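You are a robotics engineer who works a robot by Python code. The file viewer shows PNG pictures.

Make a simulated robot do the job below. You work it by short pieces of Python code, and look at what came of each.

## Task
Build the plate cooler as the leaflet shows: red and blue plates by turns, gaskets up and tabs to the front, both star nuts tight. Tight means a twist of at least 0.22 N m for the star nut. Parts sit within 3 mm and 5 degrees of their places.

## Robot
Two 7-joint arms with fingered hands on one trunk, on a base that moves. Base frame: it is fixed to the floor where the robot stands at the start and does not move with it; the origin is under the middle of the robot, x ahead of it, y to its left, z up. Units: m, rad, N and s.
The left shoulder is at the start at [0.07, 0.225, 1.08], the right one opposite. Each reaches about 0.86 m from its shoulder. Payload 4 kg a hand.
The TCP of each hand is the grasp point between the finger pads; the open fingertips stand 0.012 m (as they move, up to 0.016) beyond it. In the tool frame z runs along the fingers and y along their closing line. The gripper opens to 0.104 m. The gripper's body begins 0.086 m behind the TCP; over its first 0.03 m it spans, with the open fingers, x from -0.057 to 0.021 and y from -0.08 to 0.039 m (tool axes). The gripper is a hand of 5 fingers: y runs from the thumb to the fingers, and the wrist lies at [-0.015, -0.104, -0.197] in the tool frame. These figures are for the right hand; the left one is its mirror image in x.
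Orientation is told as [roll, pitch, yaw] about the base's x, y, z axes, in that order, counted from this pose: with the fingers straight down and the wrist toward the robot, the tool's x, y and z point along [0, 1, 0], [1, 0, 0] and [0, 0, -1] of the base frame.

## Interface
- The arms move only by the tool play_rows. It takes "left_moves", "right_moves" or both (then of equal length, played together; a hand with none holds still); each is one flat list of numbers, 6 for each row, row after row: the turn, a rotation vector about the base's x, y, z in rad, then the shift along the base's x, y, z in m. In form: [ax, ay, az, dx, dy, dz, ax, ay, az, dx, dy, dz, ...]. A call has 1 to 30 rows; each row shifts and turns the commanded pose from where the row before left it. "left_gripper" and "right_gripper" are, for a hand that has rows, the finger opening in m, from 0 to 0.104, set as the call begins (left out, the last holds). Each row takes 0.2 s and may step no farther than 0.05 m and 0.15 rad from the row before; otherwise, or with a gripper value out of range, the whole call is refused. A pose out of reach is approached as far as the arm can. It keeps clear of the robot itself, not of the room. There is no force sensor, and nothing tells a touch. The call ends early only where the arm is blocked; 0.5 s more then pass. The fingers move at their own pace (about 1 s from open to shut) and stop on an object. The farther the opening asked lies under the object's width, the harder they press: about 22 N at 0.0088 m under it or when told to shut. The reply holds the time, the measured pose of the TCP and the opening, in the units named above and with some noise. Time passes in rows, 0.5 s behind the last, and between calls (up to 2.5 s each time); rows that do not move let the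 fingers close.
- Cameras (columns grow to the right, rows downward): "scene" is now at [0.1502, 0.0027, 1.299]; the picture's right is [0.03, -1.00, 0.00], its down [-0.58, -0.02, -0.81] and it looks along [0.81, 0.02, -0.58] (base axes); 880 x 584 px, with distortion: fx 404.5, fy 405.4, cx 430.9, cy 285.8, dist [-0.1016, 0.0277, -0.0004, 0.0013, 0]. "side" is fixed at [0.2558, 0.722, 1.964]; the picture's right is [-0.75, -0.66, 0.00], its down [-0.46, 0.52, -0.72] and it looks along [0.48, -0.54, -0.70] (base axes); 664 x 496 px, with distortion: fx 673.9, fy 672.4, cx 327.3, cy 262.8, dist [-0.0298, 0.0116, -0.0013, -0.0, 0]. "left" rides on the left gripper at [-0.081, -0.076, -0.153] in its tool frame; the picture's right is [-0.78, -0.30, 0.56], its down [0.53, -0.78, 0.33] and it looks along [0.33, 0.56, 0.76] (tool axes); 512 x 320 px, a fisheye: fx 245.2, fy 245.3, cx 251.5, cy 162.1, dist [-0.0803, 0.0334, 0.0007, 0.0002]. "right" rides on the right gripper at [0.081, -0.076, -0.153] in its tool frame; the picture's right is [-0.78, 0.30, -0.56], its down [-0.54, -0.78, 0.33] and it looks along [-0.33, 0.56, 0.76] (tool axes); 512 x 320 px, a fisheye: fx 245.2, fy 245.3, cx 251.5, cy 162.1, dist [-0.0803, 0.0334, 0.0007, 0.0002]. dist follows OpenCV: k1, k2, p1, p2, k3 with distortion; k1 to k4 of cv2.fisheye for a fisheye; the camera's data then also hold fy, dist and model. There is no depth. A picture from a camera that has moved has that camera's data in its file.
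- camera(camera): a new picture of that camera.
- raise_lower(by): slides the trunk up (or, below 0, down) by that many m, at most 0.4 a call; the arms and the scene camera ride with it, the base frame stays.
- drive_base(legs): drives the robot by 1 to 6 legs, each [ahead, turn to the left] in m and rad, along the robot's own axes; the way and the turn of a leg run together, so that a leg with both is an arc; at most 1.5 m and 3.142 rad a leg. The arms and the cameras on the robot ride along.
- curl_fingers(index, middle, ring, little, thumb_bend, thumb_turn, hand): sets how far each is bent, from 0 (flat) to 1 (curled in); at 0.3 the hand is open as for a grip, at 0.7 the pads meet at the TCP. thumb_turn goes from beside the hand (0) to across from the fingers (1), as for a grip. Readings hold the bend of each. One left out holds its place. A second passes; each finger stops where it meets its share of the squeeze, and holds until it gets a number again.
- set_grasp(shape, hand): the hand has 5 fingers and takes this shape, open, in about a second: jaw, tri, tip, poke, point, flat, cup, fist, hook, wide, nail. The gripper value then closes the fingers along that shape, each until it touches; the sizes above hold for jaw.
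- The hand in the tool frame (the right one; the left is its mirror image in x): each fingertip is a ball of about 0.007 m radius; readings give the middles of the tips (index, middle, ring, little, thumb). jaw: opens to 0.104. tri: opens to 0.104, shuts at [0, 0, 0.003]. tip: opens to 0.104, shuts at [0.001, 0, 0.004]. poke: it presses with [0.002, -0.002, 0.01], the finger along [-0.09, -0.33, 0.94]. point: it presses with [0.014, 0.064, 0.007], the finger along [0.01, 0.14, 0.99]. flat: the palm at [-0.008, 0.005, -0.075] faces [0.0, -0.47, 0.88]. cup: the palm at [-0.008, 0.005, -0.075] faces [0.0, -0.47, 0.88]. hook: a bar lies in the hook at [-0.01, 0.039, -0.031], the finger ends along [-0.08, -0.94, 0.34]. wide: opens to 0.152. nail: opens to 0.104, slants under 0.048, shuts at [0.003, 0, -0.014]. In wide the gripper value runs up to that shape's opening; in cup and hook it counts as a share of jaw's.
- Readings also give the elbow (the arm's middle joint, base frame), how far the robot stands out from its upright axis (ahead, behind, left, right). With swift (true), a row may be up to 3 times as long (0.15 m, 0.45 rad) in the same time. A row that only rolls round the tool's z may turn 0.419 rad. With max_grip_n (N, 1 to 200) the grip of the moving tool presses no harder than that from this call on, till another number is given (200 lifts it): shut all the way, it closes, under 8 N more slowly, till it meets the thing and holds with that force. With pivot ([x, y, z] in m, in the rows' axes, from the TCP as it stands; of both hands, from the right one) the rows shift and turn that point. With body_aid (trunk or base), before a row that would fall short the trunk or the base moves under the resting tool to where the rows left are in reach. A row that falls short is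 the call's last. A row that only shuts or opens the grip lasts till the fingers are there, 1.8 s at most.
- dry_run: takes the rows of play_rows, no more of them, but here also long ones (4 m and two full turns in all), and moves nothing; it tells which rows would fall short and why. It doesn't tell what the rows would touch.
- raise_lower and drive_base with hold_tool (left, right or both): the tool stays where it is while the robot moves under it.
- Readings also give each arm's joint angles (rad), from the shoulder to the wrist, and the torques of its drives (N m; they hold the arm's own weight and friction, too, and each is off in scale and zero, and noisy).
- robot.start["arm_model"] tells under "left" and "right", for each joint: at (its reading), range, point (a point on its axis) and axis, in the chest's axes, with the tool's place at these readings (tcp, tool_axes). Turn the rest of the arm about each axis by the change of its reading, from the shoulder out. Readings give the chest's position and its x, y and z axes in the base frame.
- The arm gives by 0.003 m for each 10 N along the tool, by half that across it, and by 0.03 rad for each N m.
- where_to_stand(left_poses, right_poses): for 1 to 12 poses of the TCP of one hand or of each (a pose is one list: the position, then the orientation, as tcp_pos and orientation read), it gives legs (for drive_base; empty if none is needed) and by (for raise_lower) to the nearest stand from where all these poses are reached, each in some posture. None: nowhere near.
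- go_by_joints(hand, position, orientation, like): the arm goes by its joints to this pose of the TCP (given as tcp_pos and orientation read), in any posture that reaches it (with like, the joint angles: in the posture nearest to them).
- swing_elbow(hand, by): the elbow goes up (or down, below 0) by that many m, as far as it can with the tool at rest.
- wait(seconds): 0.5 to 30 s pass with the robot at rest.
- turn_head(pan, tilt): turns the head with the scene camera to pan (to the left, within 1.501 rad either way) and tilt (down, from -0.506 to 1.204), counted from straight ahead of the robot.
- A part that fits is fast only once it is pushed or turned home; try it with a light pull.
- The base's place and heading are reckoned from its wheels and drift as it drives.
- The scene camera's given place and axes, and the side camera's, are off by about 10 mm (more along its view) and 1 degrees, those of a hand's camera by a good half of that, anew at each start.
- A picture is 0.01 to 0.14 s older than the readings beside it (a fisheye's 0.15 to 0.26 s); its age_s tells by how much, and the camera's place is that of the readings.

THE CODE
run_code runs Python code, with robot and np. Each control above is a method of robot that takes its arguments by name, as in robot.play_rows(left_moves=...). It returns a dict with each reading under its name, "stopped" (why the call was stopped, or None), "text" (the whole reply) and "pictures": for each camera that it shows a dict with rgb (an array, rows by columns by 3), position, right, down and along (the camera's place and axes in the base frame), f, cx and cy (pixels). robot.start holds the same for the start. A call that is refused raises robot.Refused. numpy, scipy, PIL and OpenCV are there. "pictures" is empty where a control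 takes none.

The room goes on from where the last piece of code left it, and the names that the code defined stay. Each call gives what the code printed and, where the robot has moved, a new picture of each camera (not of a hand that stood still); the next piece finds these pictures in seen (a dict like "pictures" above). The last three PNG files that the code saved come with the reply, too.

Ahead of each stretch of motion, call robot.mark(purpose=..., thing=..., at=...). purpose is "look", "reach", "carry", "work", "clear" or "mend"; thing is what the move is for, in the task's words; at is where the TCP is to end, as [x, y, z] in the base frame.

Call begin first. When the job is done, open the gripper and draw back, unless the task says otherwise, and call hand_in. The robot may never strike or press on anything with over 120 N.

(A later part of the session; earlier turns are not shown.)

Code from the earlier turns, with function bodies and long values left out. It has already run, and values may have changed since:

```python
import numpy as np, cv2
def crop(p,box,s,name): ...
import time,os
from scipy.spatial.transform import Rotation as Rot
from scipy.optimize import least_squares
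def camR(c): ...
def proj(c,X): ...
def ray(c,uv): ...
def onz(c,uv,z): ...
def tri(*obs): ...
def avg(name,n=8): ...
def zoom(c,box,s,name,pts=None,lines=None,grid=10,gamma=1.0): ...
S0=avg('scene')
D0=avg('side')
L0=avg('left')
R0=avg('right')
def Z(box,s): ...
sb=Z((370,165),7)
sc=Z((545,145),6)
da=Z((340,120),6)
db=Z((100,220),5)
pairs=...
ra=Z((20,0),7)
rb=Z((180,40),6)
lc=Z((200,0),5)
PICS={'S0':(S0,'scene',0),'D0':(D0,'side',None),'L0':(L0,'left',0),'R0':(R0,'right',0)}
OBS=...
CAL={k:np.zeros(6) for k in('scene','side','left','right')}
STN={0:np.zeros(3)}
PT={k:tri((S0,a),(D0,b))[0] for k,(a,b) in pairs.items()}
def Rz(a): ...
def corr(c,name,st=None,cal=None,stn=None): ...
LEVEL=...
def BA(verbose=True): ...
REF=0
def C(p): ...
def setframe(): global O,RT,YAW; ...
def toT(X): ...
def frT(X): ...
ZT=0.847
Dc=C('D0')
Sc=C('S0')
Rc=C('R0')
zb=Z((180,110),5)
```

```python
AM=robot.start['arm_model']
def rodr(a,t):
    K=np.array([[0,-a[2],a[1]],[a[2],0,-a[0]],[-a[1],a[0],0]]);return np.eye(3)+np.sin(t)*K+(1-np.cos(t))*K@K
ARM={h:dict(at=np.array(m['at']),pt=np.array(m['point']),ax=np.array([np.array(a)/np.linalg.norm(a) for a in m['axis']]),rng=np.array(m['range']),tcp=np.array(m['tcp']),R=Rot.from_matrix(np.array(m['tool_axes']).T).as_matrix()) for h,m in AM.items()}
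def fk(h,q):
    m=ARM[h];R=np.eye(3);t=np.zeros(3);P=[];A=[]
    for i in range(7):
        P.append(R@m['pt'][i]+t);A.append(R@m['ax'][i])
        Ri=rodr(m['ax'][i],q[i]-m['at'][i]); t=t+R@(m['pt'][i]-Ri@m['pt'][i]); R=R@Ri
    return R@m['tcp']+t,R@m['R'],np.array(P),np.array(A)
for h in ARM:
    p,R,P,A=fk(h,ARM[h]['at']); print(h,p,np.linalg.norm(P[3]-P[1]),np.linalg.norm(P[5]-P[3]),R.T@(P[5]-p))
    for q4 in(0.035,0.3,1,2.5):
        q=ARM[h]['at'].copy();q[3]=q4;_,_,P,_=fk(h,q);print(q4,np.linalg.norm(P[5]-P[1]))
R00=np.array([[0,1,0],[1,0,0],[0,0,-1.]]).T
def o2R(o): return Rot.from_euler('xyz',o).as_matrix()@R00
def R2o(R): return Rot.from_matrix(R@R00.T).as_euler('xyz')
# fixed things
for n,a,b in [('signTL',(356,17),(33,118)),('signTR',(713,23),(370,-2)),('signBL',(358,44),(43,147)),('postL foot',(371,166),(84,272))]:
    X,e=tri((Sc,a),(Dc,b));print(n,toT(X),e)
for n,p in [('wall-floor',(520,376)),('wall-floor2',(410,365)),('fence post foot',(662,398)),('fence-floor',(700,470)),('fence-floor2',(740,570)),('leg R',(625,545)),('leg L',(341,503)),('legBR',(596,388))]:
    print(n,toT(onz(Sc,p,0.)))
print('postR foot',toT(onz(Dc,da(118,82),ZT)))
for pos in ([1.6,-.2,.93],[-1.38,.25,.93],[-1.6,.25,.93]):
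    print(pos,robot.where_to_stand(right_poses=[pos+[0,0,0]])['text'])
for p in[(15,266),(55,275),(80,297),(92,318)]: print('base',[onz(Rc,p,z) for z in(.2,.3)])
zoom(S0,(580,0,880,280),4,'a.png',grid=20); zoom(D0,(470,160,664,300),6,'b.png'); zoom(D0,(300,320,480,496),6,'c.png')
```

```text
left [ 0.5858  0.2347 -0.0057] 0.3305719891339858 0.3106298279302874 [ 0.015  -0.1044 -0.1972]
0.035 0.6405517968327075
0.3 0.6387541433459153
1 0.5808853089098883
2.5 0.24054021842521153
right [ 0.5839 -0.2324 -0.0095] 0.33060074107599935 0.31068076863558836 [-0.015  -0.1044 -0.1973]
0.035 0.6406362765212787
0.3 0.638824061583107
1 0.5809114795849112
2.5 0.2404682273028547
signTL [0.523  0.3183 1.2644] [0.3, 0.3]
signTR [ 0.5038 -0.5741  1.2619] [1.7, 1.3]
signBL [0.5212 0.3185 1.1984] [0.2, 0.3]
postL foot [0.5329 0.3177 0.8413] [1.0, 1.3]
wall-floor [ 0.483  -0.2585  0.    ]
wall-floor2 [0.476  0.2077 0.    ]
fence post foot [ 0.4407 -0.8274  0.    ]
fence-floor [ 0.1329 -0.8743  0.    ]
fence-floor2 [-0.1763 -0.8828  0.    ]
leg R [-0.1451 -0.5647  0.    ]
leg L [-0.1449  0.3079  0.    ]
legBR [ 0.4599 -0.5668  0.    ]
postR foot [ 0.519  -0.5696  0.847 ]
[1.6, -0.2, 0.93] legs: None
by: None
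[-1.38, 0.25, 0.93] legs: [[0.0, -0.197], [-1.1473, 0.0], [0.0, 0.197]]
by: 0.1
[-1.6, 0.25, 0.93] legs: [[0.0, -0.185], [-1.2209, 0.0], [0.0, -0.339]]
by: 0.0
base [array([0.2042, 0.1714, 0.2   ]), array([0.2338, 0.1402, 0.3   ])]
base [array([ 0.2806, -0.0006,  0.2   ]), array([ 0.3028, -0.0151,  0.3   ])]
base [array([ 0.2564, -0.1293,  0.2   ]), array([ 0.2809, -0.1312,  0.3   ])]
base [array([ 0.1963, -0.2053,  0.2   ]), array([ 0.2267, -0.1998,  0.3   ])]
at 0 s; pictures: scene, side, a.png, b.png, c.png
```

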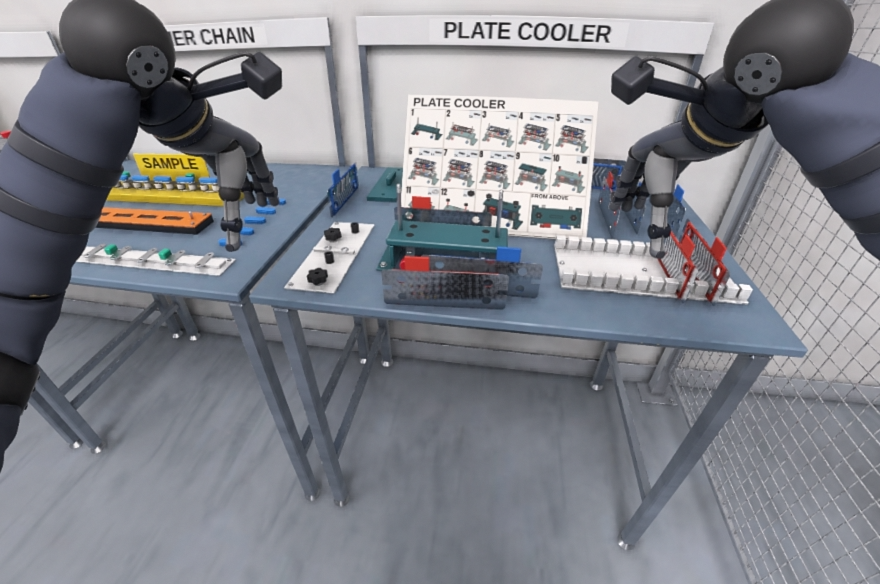

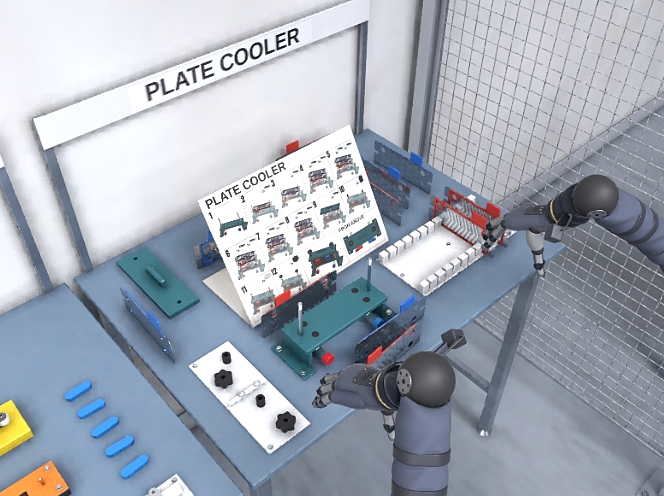

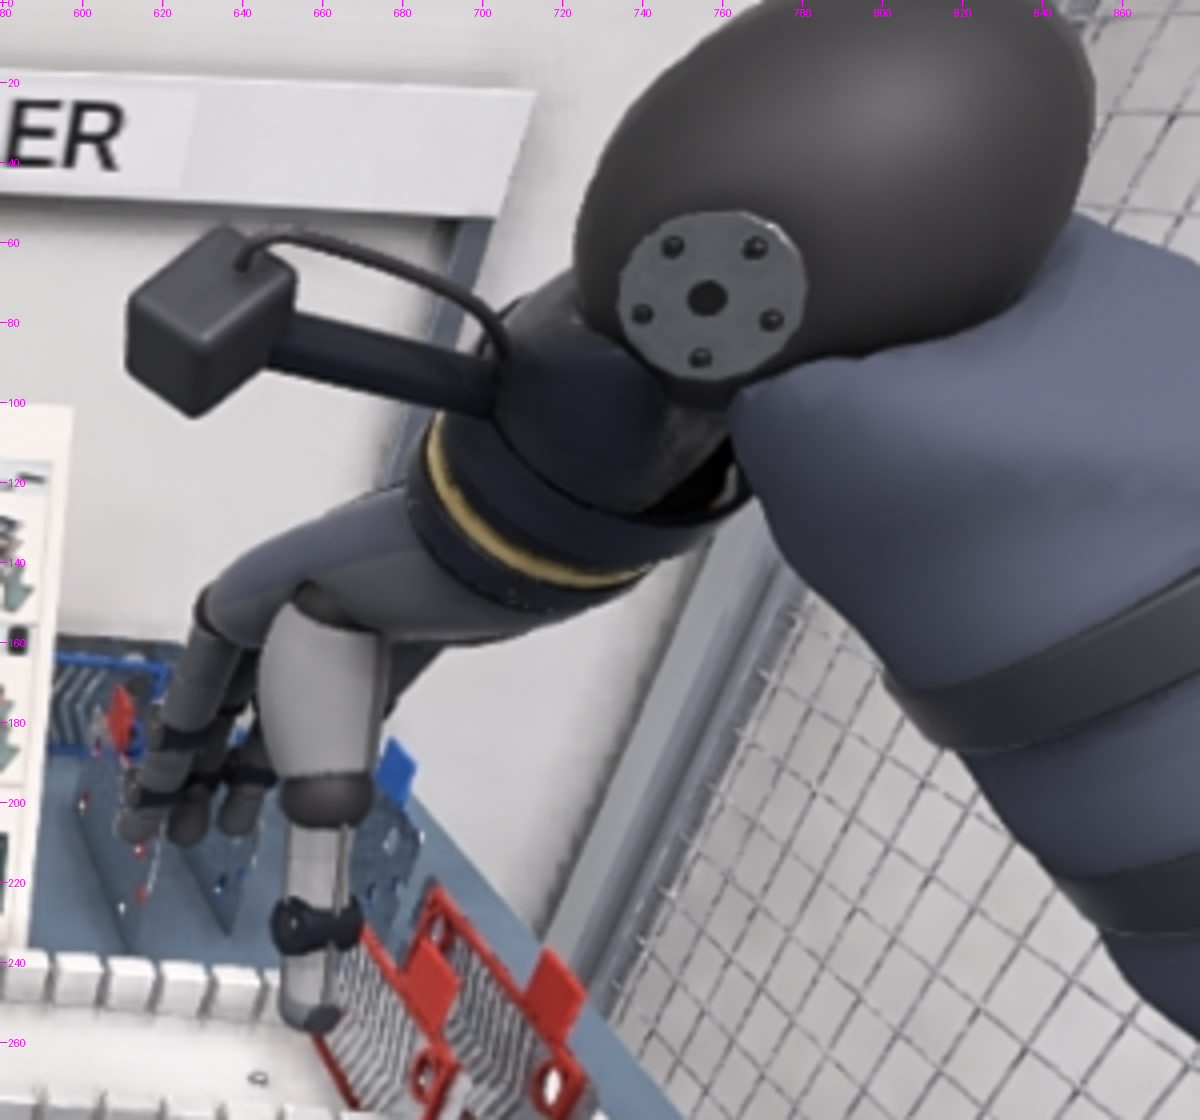

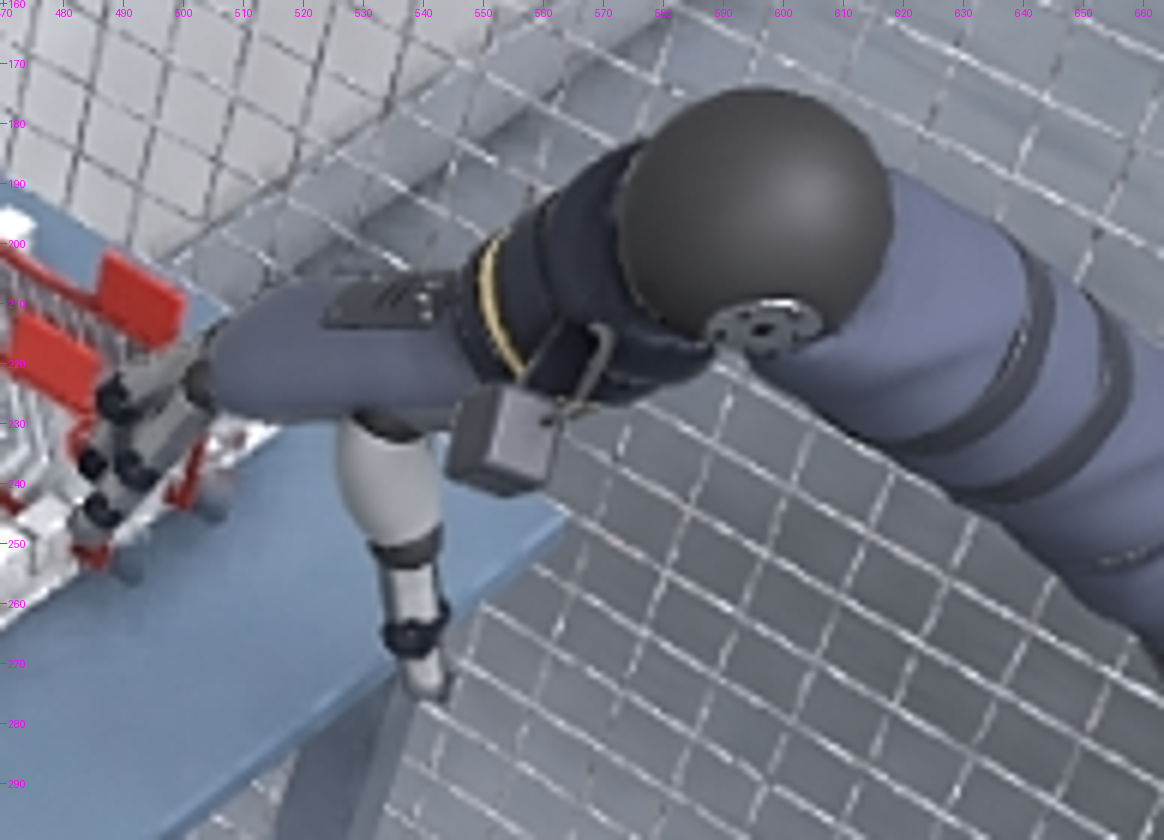

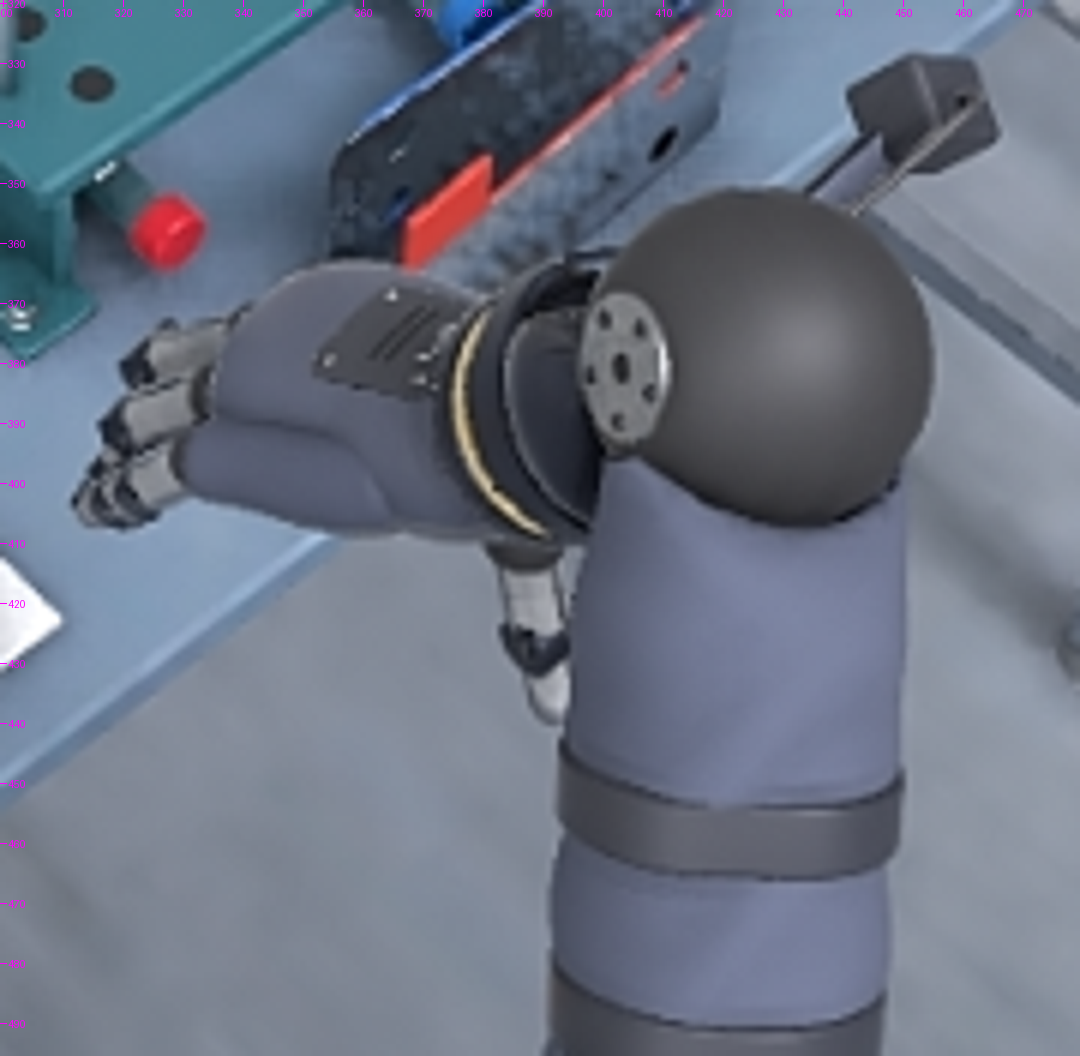

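```python
src=r'''
def rodv(a,t):
    K=np.array([[0,-a[2],a[1]],[a[2],0,-a[0]],[-a[1],a[0],0]]);t=np.asarray(t)[...,None,None]
    return np.eye(3)+np.sin(t)*K+(1-np.cos(t))*(K@K)
def unit(v): v=np.asarray(v,float); return v/np.linalg.norm(v,axis=-1,keepdims=True)
def ang(ax,a,b):
    a=a-(a@ax)[...,None]*ax;b=b-(b@ax)[...,None]*ax
    return np.arctan2(np.cross(a,b)@ax,(a*b).sum(-1))
def dav(R,a1,a2,a3,sg):
    w=R@a3; c=np.clip(w@a1,-1,1); t0=ang(a2,a3,a1); t2=t0+sg*np.arccos(c)
    R2=rodv(a2,t2); t1=ang(a1,R2@a3,w); R1=rodv(a1,t1)
    R3=np.swapaxes(R1@R2,-1,-2)@R; t3=ang(a3,a2+0*w,R3@a2)
    return np.stack([t1,t2,t3],-1)
for h,m in ARM.items():
    S=m['pt'][1];E=m['pt'][3];W=m['pt'][5]
    q4=np.linspace(.16,2.6,400); Wq=E+rodv(m['ax'][3],q4-m['at'][3])@(W-E); m['q4']=q4; m['d4']=np.linalg.norm(Wq-S,axis=1)
    m['Wt']=m['R'].T@(W-m['tcp'])
def frame(a,b):
    a=unit(a);b=unit(b-(a*b).sum(-1,keepdims=True)*a);return np.stack([a+0*b,b,np.cross(a,b)],-1)
def swdirs(h,n):
    d=np.array([-.3,0,-1.]);e0=unit(d-n*(d@n));e1=np.cross(n,e0)*(1 if h=='left' else -1);return e0,e1
def ikall(h,p,R,sw):
    """chest frame; sw 0 = elbow down, + = outward. returns q[2,n,7], margin[2,n], elbow[n], wrist"""
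    m=ARM[h];S=m['pt'][1];E=m['pt'][3];W0=m['pt'][5];W=p+R@m['Wt'];d=np.linalg.norm(W-S)
    if d>m['d4'][0] or d<m['d4'][-1]: return None
    q4=np.interp(-d,-m['d4'],m['q4']);R4=rodv(m['ax'][3],q4-m['at'][3]);Wq=E+R4@(W0-E)
    n=(W-S)/d;e0,e1=swdirs(h,n);e=np.cos(sw)[:,None]*e0+np.sin(sw)[:,None]*e1
    ax=m['ax'][3]; eb=np.cross(unit(Wq-S),ax); E1=E-S
    if (np.cross(unit(W0-S),ax))@E1<0: eb=-eb
    Ru=frame(n,e)@frame(Wq-S,eb).T
    best=None
    def fit(t,i):
        q=t+m['at'][i];mid=m['rng'][i].mean(1);q=(q-mid+np.pi)%(2*np.pi)-np.pi+mid
        return q,np.minimum(q-m['rng'][i,0],m['rng'][i,1]-q).min(-1)
    c=[fit(dav(Ru,*m['ax'][:3],sg),slice(0,3)) for sg in(1,-1)]
    k=c[0][1]>c[1][1];qs=np.where(k[:,None],c[0][0],c[1][0]);ms=np.maximum(c[0][1],c[1][1])
    Rw=np.swapaxes(Ru@R4,-1,-2)@R@m['R'].T
    Q=[];M=[]
    for sg in(1,-1):
        qw,mw=fit(dav(Rw,*m['ax'][4:],sg),slice(4,7));Q.append(np.c_[qs,np.full(len(sw),q4),qw]);M.append(np.minimum(np.minimum(ms,mw),m['rng'][3,1]-q4))
    if Q[0][0,5]<0: Q=Q[::-1];M=M[::-1]
    return np.array(Q),np.array(M),S+Ru@E1,W
def swof(h,q):
    p,R,P,A=fk(h,q);n=unit(P[5]-P[1]);e0,e1=swdirs(h,n);e=P[3]-P[1];return np.arctan2(e@e1,e@e0)
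def handS(h,gap=.004):
    s=[];g=gap/2
    for x,z0 in((.006,.004),(-.011,.004),(-.027,0),(-.042,-.012)):
        s+=[(x,g+.007,z0,.0075),(x*1.05,g*.85+.012,z0-.012,.008),(x*1.1,g*.7+.019,z0-.024,.009),(x*1.1+.002,g*.35+.03,-.045,.01),(x*1.1+.003,.026,-.068,.012)]
    s+=[(0,-g-.008,.003,.008),(.002,-g*.8-.017,-.016,.01),(.004,-g*.5-.028,-.042,.013),(.005,-g*.2-.036,-.068,.018)]
    for x in(-.038,-.017,.003): s+=[(x,.005,-.085,.021),(x,-.02,-.1,.022),(x*.7-.005,-.042,-.113,.026)]
    s+=[(-.015,-.056,-.133,.036),(-.015,-.075,-.158,.04),(-.015,-.104,-.197,.046),(.085,-.083,-.162,.026),(.05,-.075,-.157,.012)]
    s=np.array(s)
    if h=='left': s[:,0]*=-1
    return s
def box(lo,hi,R=None,c=None):
    lo=np.array(lo,float);hi=np.array(hi,float);R=np.eye(3) if R is None else R;c=np.zeros(3) if c is None else np.array(c)
    return (c+R@((lo+hi)/2),R,(hi-lo)/2)
def bdist(b,X):
    d=np.abs((X-b[0])@b[1])-b[2];return np.linalg.norm(np.maximum(d,0),axis=-1)+np.minimum(d.max(-1),0)
def clear(Sp,env):
    best=(9,None)
    for k,b in env.items():
        d=(bdist(b,Sp[:,:3])-Sp[:,3]).min()
        if d<best[0]: best=(d,k)
    return best
def place_s(s,p,R): return np.c_[p+s[:,:3]@R.T,s[:,3]]
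def armS(S,E,W):
    t=np.linspace(0,1,7)[:,None]
    return np.r_[np.c_[S+(E-S)*t,np.full(7,.062)],np.c_[E+(W-E)*t,np.linspace(.058,.045,7)]]
'''
open('lib1.py','w').write(src); exec(src)
for h in ARM:
    q=ARM[h]['at'];p,R,_,_=fk(h,q);s=swof(h,q);Q,M,E,W=ikall(h,p,R,np.array([s]));print(h,s,Q[:,0],M[:,0],E)
# plate frame: x along the plate (to the left when fitted), y from the middle to the tab, z = gasket side
U,V,UP=np.eye(3)
def standing(tab_uv,n,col):
    n=np.array(n,float);R=np.c_[np.cross(UP,n),UP,n];s=.045 if col=='R' else -.045
    return np.array([tab_uv[0],tab_uv[1],ZT+.035])-R[:,0]*s,R
PL={'R1':standing((-.147,.033),U,'R'),'B1':standing((-.0955,-.1144),U,'B'),'R2':standing((.089,.068),U,'R'),'B2':standing((.2095,.304),-V,'B'),
'R3':standing((-.025,-.434),V,'R'),'R4':standing((-.025,-.488),V,'R'),'R5':standing((.503,-.30),U,'R'),'R6':standing((.298,-.359),-V,'R'),
'B3':standing((.356,.055),-U,'B'),'B4':standing((.241,-.421),-V,'B'),'B5':standing((.245,-.509),-V,'B'),'B6':standing((.45,-.285),-U,'B')}
for k in('R3','R4'): PL[k][0][2]+=.004
RF=np.c_[V,-U,UP]
def plate_boxes(k,p,R):
    s=.045 if k[0]=='R' else -.045
    return {k:box([-.105,-.035,-.002],[.105,.035,.002],R,p),k+'t':box([s-.02,.035,-.002],[s+.02,.061,.002],R,p)}
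def mkenv(skip=()):
    a=np.arctan2(.276-.1245,1.111-.85)
    e={'table':box([-.178,-.607,.80],[.522,1.6,ZT]),'wall':box([.555,-2,0],[.7,2,2.5]),'fence':box([-2,-1,0],[.6,-.86,2.5]),'sign':box([.52,-.58,1.195],[.55,.33,1.27]),
    'postR':box([.515,-.585,.8],[.55,-.555,1.2]),'postL':box([.515,.30,.8],[.55,.44,1.2]),
    'leaf':box([-.002,-.294,0],[.006,.13,.303],rodr(V,a),[.1245,0,.85]),'stand':box([-.04,-.115,.85],[.04,.115,.911]),
    'rodL':box([-.004,.091,.9],[.004,.099,1.005]),'rodR':box([-.004,-.099,.9],[.004,-.091,1.005]),
    'nozL':box([-.068,.062,.855],[-.04,.083,.88]),'nozR':box([-.068,-.083,.855],[-.04,-.062,.88]),
    'tray':box([-.14,.19,.84],[.13,.29,.872]),'rack':box([-.06,-.565,.84],[.1,-.22,.875]),'pp':box([.262,.172,.84],[.493,.25,.88]),'nbr':box([-.12,.42,.84],[.3,1.2,.92])}
    for k,(p,R) in PL.items():
        if k not in skip: e.update(plate_boxes(k,p,R))
    return e
def grip(k,opt,tau,depth=.050):
    # tool in the plate frame; tau>0: wrist toward plate +x ; opt B: thumb on the gasket side
    s=.045 if k[0]=='R' else -.045
    z=np.array([-np.sin(tau),-np.cos(tau),0]);y=np.array([0,0,-1. if opt=='B' else 1.]);R=np.c_[np.cross(y,z),y,z]
    return np.array([s,depth,0])-z*.0035,R
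def mul(a,b): return a[0]+a[1]@b[0],a[1]@b[1]
def inv(a): return -a[1].T@a[0],a[1].T
SW=np.radians(np.arange(-20,141,5.))
def evalpose(h,st,T,env,gap=.004):
    ch=(np.array([st[0],st[1],st[3]]),Rz(st[2]));pc,Rc_=mul(inv(ch),T)
    r=ikall(h,pc,Rc_,SW)
    if r is None: return None
    Q,M,E,W=r;S=ARM[h]['pt'][1];w=lambda x:ch[0]+x@ch[1].T
    hc=clear(place_s(handS(h,gap),*T),env)
    ac=[clear(armS(w(S),w(e),w(W)),env) for e in E]
    return Q,M,hc,ac,np.linalg.norm(W-S)
def show(h,st,T,env,gap=.004):
    r=evalpose(h,st,T,env,gap)
    if r is None: return 'unreachable'
    Q,M,hc,ac,d=r;a=np.array([x[0] for x in ac]);o='d%.2f hand %.3f %s '%(d,hc[0],hc[1])
    for b in(0,1):
        ok=(M[b]>.1)&(a>.02);o+='|'+''.join('#' if x else('c' if mm>.1 else '.') for x,mm in zip(ok,M[b]))
    return o
def fitted(z,tilt=0): return np.array([0,0,z]),rodr(V,tilt)@RF
order=['R1','B1','R2','B2','R3','B4','R4','B5','R6','B6','R5','B3']
st=(-.46,-.10,0,1.28)
for k,h,taus in[('R1','left',(0,20,40)),('B1','right',(0,-20,-40)),('R2','left',(0,20,40)),('B2','left',(20,0,-20)),('B2','right',(-20,-40)),('R3','right',(20,0,-20)),('B4','right',(0,-20,-40)),('B5','right',(0,-20,-40)),('R6','right',(-20,-40))]:
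    i=order.index(k);env=mkenv(order[:max(i+1,2)])
    for t in taus:
        G=grip(k,'B',np.radians(t))
        print(k,h,t,'\n  grasp',show(h,st,mul(PL[k],G),env,.025),'\n  place',show(h,st,mul(fitted(.923+.003*i,.17),G),env))
```

```text
left 0.8046737151643727 [[ 1.377   0.623  -0.6287  1.6916 -2.2209  1.9342 -2.5194]
 [ 1.377   0.623  -0.6287  1.6916  0.9207 -1.9342  0.6221]] [0.0729 0.0729] [[ 0.3426  0.408  -0.0369]]
right 1.0337925253006737 [[ 1.5105  0.7438 -0.8729  1.7064 -2.052   1.7878 -2.4131]
 [ 1.5105  0.7438 -0.8729  1.7064  1.0897 -1.788   0.7286]] [0.2193 0.2192] [[ 0.3233 -0.4372 -0.0023]]
R1 left 0 
  grasp d0.39 hand 0.076 nozL |..................##############.|..................##############. 
  place d0.28 hand 0.008 stand |...#.............................|...###########################...
R1 left 20 
  grasp d0.38 hand 0.069 rodL |................##############...|................##############... 
  place d0.27 hand 0.006 stand |.................................|####......##################.....
R1 left 40 
  grasp d0.39 hand 0.055 rodL |..............###############....|..............#############...... 
  place d0.30 hand 0.005 stand |.####################............|.##########......###########.....
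B1 right 0 
  grasp d0.48 hand 0.033 stand |..................###############|..................############### 
  place d0.40 hand 0.010 stand |..###########...........########.|..##############################.
B1 right -20 
  grasp d0.46 hand 0.033 stand |...............##################|...............#################. 
  place d0.35 hand 0.009 stand |.######........................##|...##############################
B1 right -40 
  grasp d0.45 hand 0.033 stand |............####################.|............#################.... 
  place d0.33 hand 0.008 stand |.................................|.##......#######################.
R2 left 0 
  grasp d0.61 hand 0.028 stand |.......................##########|.......................########## 
  place d0.28 hand 0.013 stand |...#.............................|...###########################...
R2 left 20 
  grasp d0.60 hand 0.027 stand |....................############.|....................#######...... 
  place d0.27 hand 0.012 stand |.................................|####......##################.....
R2 left 40 
  grasp d0.62 hand 0.026 stand |...................#############.|................................. 
  place d0.29 hand 0.011 stand |.####################............|.##########......###########.....
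B2 left 20 
  grasp unreachable 
  place d0.29 hand 0.014 stand |.................................|#.....########################...
B2 left 0 
  grasp d0.61 hand 0.060 leaf |#######.........################.|################################. 
  place d0.32 hand 0.015 stand |############................#####|#################################
B2 left -20 
  grasp d0.55 hand 0.070 tray |#######...........#############..|###############################.. 
  place d0.37 hand 0.013 stand |.#########................#######|.#########................#######
B2 right -20 
  grasp unreachable 
  place d0.35 hand 0.014 stand |.######........................##|...##############################
B2 right -40 
  grasp unreachable 
  place d0.33 hand 0.013 stand |.................................|.##......#######################.
R3 right 20 
  grasp d0.32 hand 0.016 R4t |#######...............#######....|#######...............#.......... 
  place d0.53 hand 0.016 stand |.................................|.................................
R3 right 0 
  grasp d0.38 hand 0.018 R4t |##.....................#######...|##.....................#######... 
  place d0.46 hand 0.018 stand |........####...........##........|........#################........
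R3 right -20 
  grasp d0.45 hand 0.017 R4t |.........................#####...|.........................#####... 
  place d0.41 hand 0.017 stand |...#######................#####..|...############################..
B4 right 0 
  grasp unreachable 
  place d0.39 hand 0.021 stand |..##########............########.|..##############################.
B4 right -20 
  grasp d0.63 hand 0.035 R6t |################################.|###########################...... 
  place d0.34 hand 0.020 stand |.######.......................###|...##############################
B4 right -40 
  grasp d0.58 hand 0.034 R6 |###############################..|#########################........ 
  place d0.33 hand 0.019 stand |.................................|.##......#######################.
B5 right 0 
  grasp unreachable 
  place d0.39 hand 0.027 stand |...#########............########.|...#############################.
B5 right -20 
  grasp unreachable 
  place d0.34 hand 0.026 stand |.######.......................###|...##############################
B5 right -40 
  grasp d0.62 hand 0.073 table |###############################..|########################......... 
  place d0.32 hand 0.025 stand |.................................|.##......#######################.
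R6 right -20 
  grasp unreachable 
  place d0.40 hand 0.029 stand |....#####................######..|....###########################..
R6 right -40 
  grasp d0.62 hand 0.039 leaf |################################.|#########################........ 
  place d0.37 hand 0.028 stand |.................................|.......##########################
at 0 s; pictures: none, as the robot has not moved
```

```python
for st in[(-.62,-.05,0,1.12)]:
  for k,h,taus in[('R1','left',(0,20)),('B1','right',(0,-20)),('R2','left',(0,20))]:
    i=order.index(k);env=mkenv(order[:max(i+1,2)])
    for t in taus:
        G=grip(k,'A',np.radians(t),.048)
        print(k,h,t,'\n  grasp',show(h,st,mul(PL[k],G),env,.025))
        for z,tl in((.923,.17),(.923,.26),(1.02,0)): print('  place',z,tl,show(h,st,mul(fitted(z+.003*i,tl),G),env))
st=(-.42,-.2,0,1.25);print(st)
for k,h,taus in[('R3','left',(20,40)),('R4','left',(20,40)),('B4','right',(-20,-30)),('B5','right',(-20,-30)),('R6','right',(-20,-30)),('B2','left',(0,-20))]:
    i=order.index(k);env=mkenv(order[:max(i+1,2)])
    for t in taus:
        G=grip(k,'B',np.radians(t),.048)
        print(k,h,t,'\n  grasp',show(h,st,mul(PL[k],G),env,.025),'\n  place',show(h,st,mul(fitted(.923+.003*i,.17),G),env),'\n  hover',show(h,st,mul(fitted(1.02,0),G),env))
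```

```text
R1 left 0 
  grasp d0.32 hand 0.072 nozL |..................###############|..................###############
  place 0.923 0.17 d0.40 hand 0.006 stand |.###########################.....|...#########################.....
  place 0.923 0.26 d0.38 hand 0.010 stand |.############################....|..###########################....
  place 1.02 0 d0.38 hand 0.049 rodL |..##########################.....|...#########################.....
R1 left 20 
  grasp d0.30 hand 0.067 nozL |..........#####################..|..........#####################..
  place 0.923 0.17 d0.40 hand 0.004 table |.#############################...|.#####..######################...
  place 0.923 0.26 d0.39 hand 0.010 stand |.#############################...|.#############################...
  place 1.02 0 d0.38 hand 0.041 table |.#############################...|.#####..######################...
B1 right 0 
  grasp d0.38 hand 0.033 stand |................#################|................#################
  place 0.923 0.17 d0.44 hand 0.008 stand |..#########################......|..#########################......
  place 0.923 0.26 d0.42 hand 0.012 stand |...########################......|...########################......
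  place 1.02 0 d0.42 hand 0.050 rodR |...########################......|...########################......
B1 right -20 
  grasp d0.36 hand 0.033 stand |.........#######################.|.......#########################.
  place 0.923 0.17 d0.43 hand 0.006 table |..##############################.|..##..##########################.
  place 0.923 0.26 d0.41 hand 0.012 stand |..##############################.|..##############################.
  place 1.02 0 d0.40 hand 0.043 rodR |..##############################.|..##..##########################.
R2 left 0 
  grasp d0.54 hand 0.027 stand |............#####################|..###############################
  place 0.923 0.17 d0.40 hand 0.011 stand |.###########################.....|...#########################.....
  place 0.923 0.26 d0.38 hand 0.015 stand |.############################....|.############################....
  place 1.02 0 d0.38 hand 0.052 rodL |..##########################.....|...#########################.....
R2 left 20 
  grasp d0.54 hand 0.027 stand |.......#########################.|################################.
  place 0.923 0.17 d0.40 hand 0.009 table |.#############################...|.#####..######################...
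  place 0.923 0.26 d0.38 hand 0.015 stand |.#############################...|.#############################...
  place 1.02 0 d0.38 hand 0.045 rodL |.#############################...|.#####..######################...
(-0.42, -0.2, 0, 1.25)
R3 left 20 
  grasp d0.46 hand 0.016 R4t |............###........##########|..........####################### 
  place d0.23 hand 0.016 stand |.................................|................................. 
  hover unreachable
R3 left 40 
  grasp d0.44 hand 0.015 R4t |...........................####..|........#######################.. 
  place d0.27 hand 0.016 stand |..####################...#..#####|..#################......######## 
  hover d0.23 hand 0.050 rodL |.................................|.................................
R4 left 20 
  grasp d0.51 hand 0.049 rack |........................####.....|...............#############..... 
  place d0.22 hand 0.022 stand |.................................|................................. 
  hover unreachable
R4 left 40 
  grasp d0.48 hand 0.047 rack |.................................|..............###########........ 
  place d0.27 hand 0.021 stand |..####################..##..#####|..#################.....######### 
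  hover d0.23 hand 0.050 rodL |.................................|.................................
B4 right -20 
  grasp d0.56 hand 0.034 R6t |###############################..|#############################.... 
  place d0.39 hand 0.019 stand |....#######.............#####....|....#########################.... 
  hover d0.37 hand 0.051 rodR |.....#########...........###.....|.....##############.########.....
B4 right -30 
  grasp d0.53 hand 0.034 R6 |##############################...|############################..... 
  place d0.37 hand 0.019 stand |..#####...................#####..|...############################.. 
  hover d0.34 hand 0.051 rodR |...########................####..|....###########################..
B5 right -20 
  grasp d0.59 hand 0.073 table |##############################...|############################..... 
  place d0.39 hand 0.025 stand |....#######.............#####....|....#########################.... 
  hover d0.37 hand 0.051 rodR |.....#########...........###.....|.....##############.########.....
B5 right -30 
  grasp d0.56 hand 0.072 table |##############################...|###########################...... 
  place d0.36 hand 0.025 stand |...####...................######.|...#############################. 
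  hover d0.34 hand 0.051 rodR |...########................####..|....###########################..
R6 right -20 
  grasp d0.61 hand 0.046 leaf |.###############################.|#############################.... 
  place d0.46 hand 0.028 stand |.................................|................................. 
  hover d0.45 hand 0.052 rodL |.................................|.................................
R6 right -30 
  grasp d0.58 hand 0.042 leaf |################################.|############################..... 
  place d0.44 hand 0.028 stand |........................#........|.........################........ 
  hover d0.42 hand 0.054 rodL |...........#.....................|...........############..........
B2 left 0 
  grasp d0.58 hand 0.059 leaf |######..........##############...|##############################... 
  place d0.23 hand 0.014 stand |.................................|................................. 
  hover unreachable
B2 left -20 
  grasp d0.53 hand 0.068 tray |cccc#............############....|cccc#########################.... 
  place d0.27 hand 0.012 stand |##########..................####.|##########..................####. 
  hover d0.23 hand 0.036 rodR |.................................|.................................
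at 0 s; pictures: none, as the robot has not moved
```

```python
from scipy.spatial.transform import Slerp
SW2=np.radians(np.arange(0,111,10.))
def interpT(a,b,n):
    s=Slerp([0,1],Rot.from_matrix([a[1],b[1]]));return [(a[0]+(b[0]-a[0])*t,s(t).as_matrix()) for t in np.linspace(0,1,n)]
def lift(T,d): return T[0]+np.array(d,float),T[1]
def selfclear(E,W):
    tb=box([-.13,-.16,-.8],[.13,.16,.05]);X=E[:,None]+(W-E)[:,None]*np.linspace(0,1,5)[None,:,None]
    return (bdist(tb,X)-.05).min(1)
def pathmargin(h,st,Ts,sw=SW2):
    ch=inv((np.array([st[0],st[1],st[3]]),Rz(st[2])));best=None
    for T in Ts:
        r=ikall(h,*mul(ch,T),sw)
        if r is None: return -1,None
        Q,M,E,W=r;M=np.minimum(M,selfclear(E,W)*8);M=np.minimum(M,(.645-np.linalg.norm(W-ARM[h]['pt'][1]))*10)
        Q=Q.reshape(-1,7);M=M.ravel()
        if best is None: best=M;src_=np.arange(len(M))//len(sw)
        else:
            ok=np.abs(Q[:,None]-Qp[None]).max(-1)<.9
            c=np.where(ok,best[None],-1);j=c.argmax(1);best=np.minimum(M,c.max(1));src_=src_[j]
        Qp=Q
    return [round(float(best[src_==b].max()),2) if (src_==b).any() else -1 for b in(0,1)],None
def platepath(k,G,i,tl):
    a=mul(PL[k],G);b=lift(a,[0,0,.13]);c=mul(fitted(1.03),G);d=mul(fitted(.923+.003*i,tl),G)
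    return interpT(a,b,3)+interpT(b,c,10)[1:]+interpT(c,d,4)[1:]
t0=time.time()
for st in[(-.58,-.085,0,1.15),(-.52,-.085,0,1.2),(-.47,-.085,0,1.25),(-.47,-.15,0,1.3)]:
    print(st)
    for k in order[:9]:
        res=[]
        for h in('left','right'):
            for opt in'AB':
                for t in(-45,-30,-15,0,15,30,45):
                    m,_=pathmargin(h,st,platepath(k,grip(k,opt,np.radians(t),.048),order.index(k),.22))
                    if m!=-1 and max(m)>.12: res.append((max(m),h[0]+opt+str(t),m))
        res.sort(reverse=True);print('  ',k,[(r[1],r[2]) for r in res[:6]])
print(time.time()-t0)
```

```text
(-0.58, -0.085, 0, 1.15)
   R1 [('rB-45', [0.46, 0.52]), ('rB-30', [0.4, 0.41]), ('rB-15', [0.31, 0.31]), ('rA-30', [-0.17, 0.3]), ('lB45', [0.26, 0.24]), ('rA-45', [-1, 0.25])]
   B1 [('rB-45', [0.35, 0.31]), ('rB-30', [0.34, 0.29]), ('lB45', [0.27, 0.27]), ('lB30', [0.21, 0.21]), ('rB-15', [0.2, 0.2]), ('lB15', [0.2, 0.2])]
   R2 [('rA-45', [-1, 0.55]), ('lA45', [0.1, 0.49]), ('rA-30', [-0.26, 0.45]), ('lA30', [-0.09, 0.34]), ('lA-15', [-0.19, 0.32]), ('rA-15', [-0.14, 0.29])]
   B2 []
   R3 [('rA0', [-1.0, 0.24]), ('rA-15', [0.23, 0.19]), ('rA15', [-1.0, 0.17])]
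   B4 [('rA-45', [0.35, 0.4])]
   R4 [('rA0', [-1, 0.22]), ('rB0', [0.2, -1]), ('rA15', [-1.0, 0.16])]
   B5 [('rA-45', [0.25, 0.29])]
   R6 []
(-0.52, -0.085, 0, 1.2)
   R1 [('rB-30', [0.24, 0.41]), ('rB-45', [0.23, 0.37]), ('rB-15', [0.3, 0.34]), ('rB0', [0.18, 0.18]), ('rA-30', [-0.16, 0.18])]
   B1 [('rB-15', [0.25, 0.26]), ('rB-45', [0.19, 0.19]), ('rB-30', [0.17, 0.19]), ('lB0', [0.19, 0.19]), ('rB0', [0.17, 0.17])]
   R2 [('rA-45', [-1, 0.57]), ('rA-30', [-0.22, 0.53]), ('rA-15', [-0.13, 0.39]), ('lA45', [0.04, 0.36]), ('rA0', [-0.15, 0.23]), ('lA30', [-1, 0.22])]
   B2 [('lA-45', [-1, 0.13])]
   R3 [('rA-30', [0.18, 0.16]), ('rA-15', [0.18, 0.18]), ('rB0', [0.15, -1])]
   B4 [('rA-45', [0.35, 0.48]), ('rA-30', [0.33, 0.4]), ('rB-45', [0.19, 0.19]), ('rA-15', [0.15, 0.15])]
   R4 [('rA-15', [0.18, 0.18])]
   B5 [('rA-45', [0.22, 0.49]), ('rA-30', [0.24, 0.45])]
   R6 [('rA-45', [0.31, 0.31])]
(-0.47, -0.085, 0, 1.25)
   R1 [('rB-30', [0.09, 0.34]), ('rB-45', [0.02, 0.28]), ('rB-15', [0.2, 0.26])]
   B1 [('rB-15', [0.11, 0.18])]
   R2 [('rA-45', [-1, 0.52]), ('rA-30', [-0.19, 0.46]), ('lA45', [0.02, 0.3]), ('rA-15', [-0.1, 0.28]), ('rA0', [-0.12, 0.2]), ('lA30', [-0.18, 0.16])]
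   B2 []
   R3 [('rA-30', [0.24, 0.24]), ('rA-15', [0.13, 0.13])]
   B4 [('rA-45', [0.36, 0.47]), ('rA-30', [0.35, 0.34]), ('rA-15', [0.22, 0.22])]
   R4 [('rA-30', [0.22, 0.22]), ('rB-15', [0.14, -1]), ('rA-15', [0.14, 0.14])]
   B5 [('rA-45', [0.2, 0.46]), ('rA-30', [0.23, 0.41]), ('rA-15', [0.27, 0.28])]
   R6 [('rA-45', [0.34, 0.49]), ('rA-30', [0.31, 0.38]), ('rB-45', [0.02, 0.28])]
(-0.47, -0.15, 0, 1.3)
   R1 [('rB-45', [-0.03, 0.5]), ('rB-30', [0.04, 0.34]), ('rB-15', [0.08, 0.19]), ('rA-45', [-0.12, 0.16])]
   B1 [('rB-30', [-0.07, 0.31]), ('rB-15', [0.07, 0.31]), ('rB-45', [-0.15, 0.28]), ('rB0', [0.15, 0.15])]
   R2 [('lA45', [0.12, 0.47]), ('rA-45', [-1.0, 0.45]), ('rA-30', [-0.16, 0.35]), ('lA30', [-1, 0.31]), ('rA-15', [-0.11, 0.2]), ('lA15', [-1, 0.19])]
   B2 []
   R3 [('rA-30', [0.35, 0.35]), ('rA-45', [0.3, -0.55]), ('rA-15', [-1, 0.23])]
   B4 [('rA-45', [0.36, 0.44]), ('rB-30', [-0.07, 0.32]), ('rA-30', [0.3, 0.32]), ('rB-45', [-0.15, 0.3]), ('rA-15', [0.25, 0.25])]
   R4 [('rA-30', [0.35, 0.35]), ('rA-15', [0.23, 0.23]), ('rA-45', [0.18, -0.56])]
   B5 [('rA-45', [0.33, 0.47]), ('rA-30', [0.33, 0.45]), ('rB-45', [-0.15, 0.28]), ('rA-15', [0.28, 0.28])]
   R6 [('rA-45', [0.3, 0.37]), ('rB-45', [-0.03, 0.31]), ('rA-30', [0.14, 0.14])]
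30.179208278656006
at 0 s; pictures: none, as the robot has not moved
```

```python
LAST=robot.start
def cur(h,r=None):
    r=r or LAST; return np.array(r[h+'_tcp_pos']),o2R(r[h+'_orientation'])
def rows_between(Ts):
    out=[]
    for a,b in zip(Ts[:-1],Ts[1:]): out+=list(Rot.from_matrix(b[1]@a[1].T).as_rotvec())+list(b[0]-a[0])
    return [float(x) for x in out]
def chestnow(r=None):
    r=r or LAST; return np.array(r['chest position']),np.array(r['chest axes']).T
def virt(st,T): return mul(chestnow(),mul(inv((np.array([st[0],st[1],st[3]]),Rz(st[2]))),T))
def dry(h,Ts):
    return robot.dry_run(**{h+'_moves':rows_between([cur(h)]+Ts)})
for st in[(-.58,-.085,0,1.2),(-.58,-.085,0,1.3)]:
  for k,h,t in[('R1','left',20),('B1','right',-20)]:
    G=grip(k,'A',np.radians(t),.048);a=mul(PL[k],G)
    Ts=[lift(a,[0,0,.06]),a,lift(a,[0,0,.06]),mul(fitted(1.03),G),mul(fitted(.923,.24),G)]
    r=dry(h,[virt(st,T) for T in Ts]);print(st,k,r)
```

```text
(-0.58, -0.085, 0, 1.2) R1 {'stopped': None, 'text': 'left hand would fall short: row 4 (row 4: joint 4 at its end (1 is at the shoulder); short by 0.083 m and 1.274 rad; another posture of the arm reaches the last pose; with body_aid the robot looks for a place from which the rows are in reach)\nleft fingertips at the last pose, as now bent (base frame): [[0.544, 0.126, 0.872], [0.551, 0.141, 0.871], [0.553, 0.159, 0.871], [0.54, 0.179, 0.872], [0.517, 0.132, 0.758]]', 'left hand would fall short': 'row 4 (row 4: joint 4 at its end (1 is at the shoulder); short by 0.083 m and 1.274 rad; another posture of the arm reaches the last pose; with body_aid the robot looks for a place from which the rows are in reach)', 'left fingertips at the last pose, as now bent (base frame)': [[0.544, 0.126, 0.872], [0.551, 0.141, 0.871], [0.553, 0.159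, 0.871], [0.54, 0.179, 0.872], [0.517, 0.132, 0.758]], 'pictures': {}}
(-0.58, -0.085, 0, 1.2) B1 {'stopped': None, 'text': 'right hand would fall short: row 4, 5 (row 4: joint 5 at its end (1 is at the shoulder); short by 0.067 m and 1.152 rad; another posture of the arm reaches the last pose; with body_aid the robot looks for a place from which the rows are in reach)\nright fingertips at the last pose, as now bent (base frame): [[0.546, 0.046, 0.873], [0.552, 0.031, 0.872], [0.554, 0.013, 0.872], [0.542, -0.007, 0.873], [0.519, 0.04, 0.759]]', 'right hand would fall short': 'row 4, 5 (row 4: joint 5 at its end (1 is at the shoulder); short by 0.067 m and 1.152 rad; another posture of the arm reaches the last pose; with body_aid the robot looks for a place from which the rows are in reach)', 'right fingertips at the last pose, as now bent (base frame)': [[0.546, 0.046, 0.873], [0.552, 0.031, 0.872], [0.554, 0.013, 0.872], [0.542, -0.007, 0.873], [0.519, 0.04, 0.759]], 'pictures': {}}
(-0.58, -0.085, 0, 1.3) R1 {'stopped': None, 'text': 'every row is in reach\nleft fingertips at the last pose, as now bent (base frame): [[0.544, 0.126, 0.772], [0.551, 0.141, 0.771], [0.553, 0.159, 0.771], [0.54, 0.179, 0.772], [0.517, 0.132, 0.658]]', 'every row is in reach': '', 'left fingertips at the last pose, as now bent (base frame)': [[0.544, 0.126, 0.772], [0.551, 0.141, 0.771], [0.553, 0.159, 0.771], [0.54, 0.179, 0.772], [0.517, 0.132, 0.658]], 'pictures': {}}
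(-0.58, -0.085, 0, 1.3) B1 {'stopped': None, 'text': 'right hand would fall short: row 4, 5 (row 4: joint 5 at its end (1 is at the shoulder); short by 0.081 m and 1.414 rad; another posture of the arm reaches the last pose; with body_aid the robot looks for a place from which the rows are in reach)\nright fingertips at the last pose, as now bent (base frame): [[0.546, 0.046, 0.773], [0.552, 0.031, 0.772], [0.554, 0.013, 0.772], [0.542, -0.007, 0.773], [0.519, 0.04, 0.659]]', 'right hand would fall short': 'row 4, 5 (row 4: joint 5 at its end (1 is at the shoulder); short by 0.081 m and 1.414 rad; another posture of the arm reaches the last pose; with body_aid the robot looks for a place from which the rows are in reach)', 'right fingertips at the last pose, as now bent (base frame)': [[0.546, 0.046, 0.773], [0.552, 0.031, 0.772], [0.554, 0.013, 0.772], [0.542, -0.007, 0.773], [0.519, 0.04, 0.659]], 'pictures': {}}
at 0 s; pictures: scene, side
```

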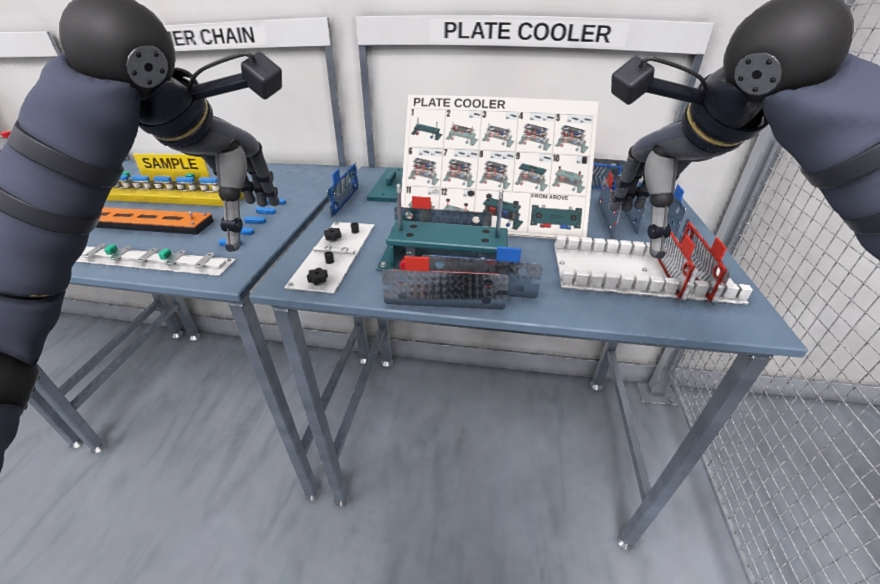

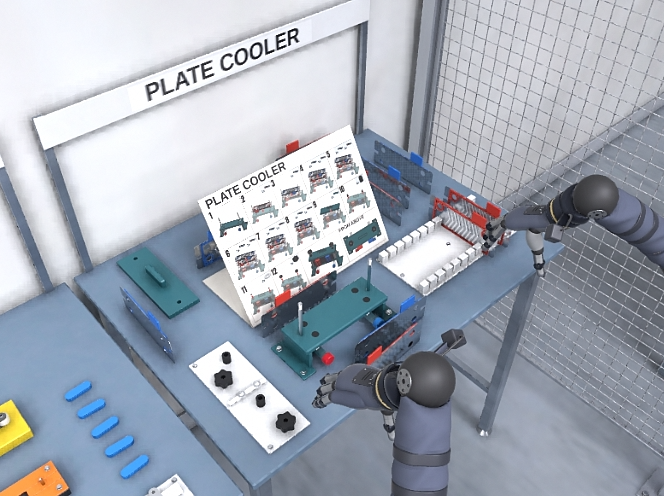

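```python
for i in range(3):
    r=robot.camera(camera='right');p=r['pictures']['right'];print(list(r.keys()),p['position'],p['along'],p['rgb'][100,100:103].ravel())
r=robot.dry_run(left_moves=[0,0,0,0,0,0.]);print(r['text'])
MIR=np.diag([1,-1,1.]);MX=np.diag([-1,1,1.])
def mirT(T): return MIR@T[0],MIR@T[1]@MX
def drym(h,st,Ts):
    ch=inv((np.array([st[0],st[1],st[3]]),Rz(st[2])));Tc=[mul(ch,T) for T in Ts]
    if h=='right': Tc=[mirT(T) for T in Tc]
    t=dry('left',[mul(chestnow(),T) for T in Tc])['text'].split('\n')[0]
    return 'OK' if t.startswith('every') else t[28:90]
for ub in(-.62,-.56):
 for z in(1.24,1.3,1.36):
  st=(ub,-.085,0,z)
  for k,h,t in[('R1','left',20),('B1','right',-20)]:
    G=grip(k,'A',np.radians(t),.048);a=mul(PL[k],G);hv=mul(fitted(1.025),G)
    mid=interpT(a,hv,5)
    Ts=[lift(a,[0,0,.06]),a,lift(a,[0,0,.02]),(a[0]+[-.01,0,.08],mid[2][1]),(hv[0]+[-.05,0,0],hv[1]),hv,mul(fitted(.923,.26),G)]
    print(st,k,drym(h,st,Ts),pathmargin(h,st,sum([interpT(x,y,4)[1:] for x,y in zip(Ts[:-1],Ts[1:])],[]))[0])
```

```text
['stopped', 'text', 'taken', 'pictures'] [ 0.5083 -0.1513  1.224 ] [ 0.5552 -0.3341 -0.7617] [ 65  77  94  68  81  98  72  85 103]
['stopped', 'text', 'taken', 'pictures'] [ 0.5083 -0.1513  1.224 ] [ 0.5552 -0.3341 -0.7617] [ 67  81  97  70  85 101  73  87 105]
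['stopped', 'text', 'taken', 'pictures'] [ 0.5083 -0.1513  1.224 ] [ 0.5552 -0.3341 -0.7617] [ 72  87 104  75  90 108  80  96 114]
every row is in reach
left fingertips at the last pose, as now bent (base frame): [[0.644, 0.229, 1.071], [0.645, 0.246, 1.07], [0.646, 0.263, 1.074], [0.643, 0.278, 1.093], [0.527, 0.235, 1.072]]
(-0.62, -0.085, 0, 1.24) R1 OK [-1, 0.08]
(-0.62, -0.085, 0, 1.24) B1 OK [-1.0, 0.29]
(-0.62, -0.085, 0, 1.3) R1 OK [-1.0, 0.21]
(-0.62, -0.085, 0, 1.3) B1 OK [-1.0, 0.42]
(-0.62, -0.085, 0, 1.36) R1 OK [-1, 0.22]
(-0.62, -0.085, 0, 1.36) B1 OK [-1, 0.39]
(-0.56, -0.085, 0, 1.24) R1 row 4, 5 (row 4: joint 4 at its end (1 is at the shoulder); sh [-1, -0.08]
(-0.56, -0.085, 0, 1.24) B1 OK [-0.32, 0.13]
(-0.56, -0.085, 0, 1.3) R1 OK [-1, 0.07]
(-0.56, -0.085, 0, 1.3) B1 OK [-1.0, 0.26]
(-0.56, -0.085, 0, 1.36) R1 OK [-1, 0.24]
(-0.56, -0.085, 0, 1.36) B1 OK [-1.0, 0.41]
at 0 s; pictures: scene, side
```

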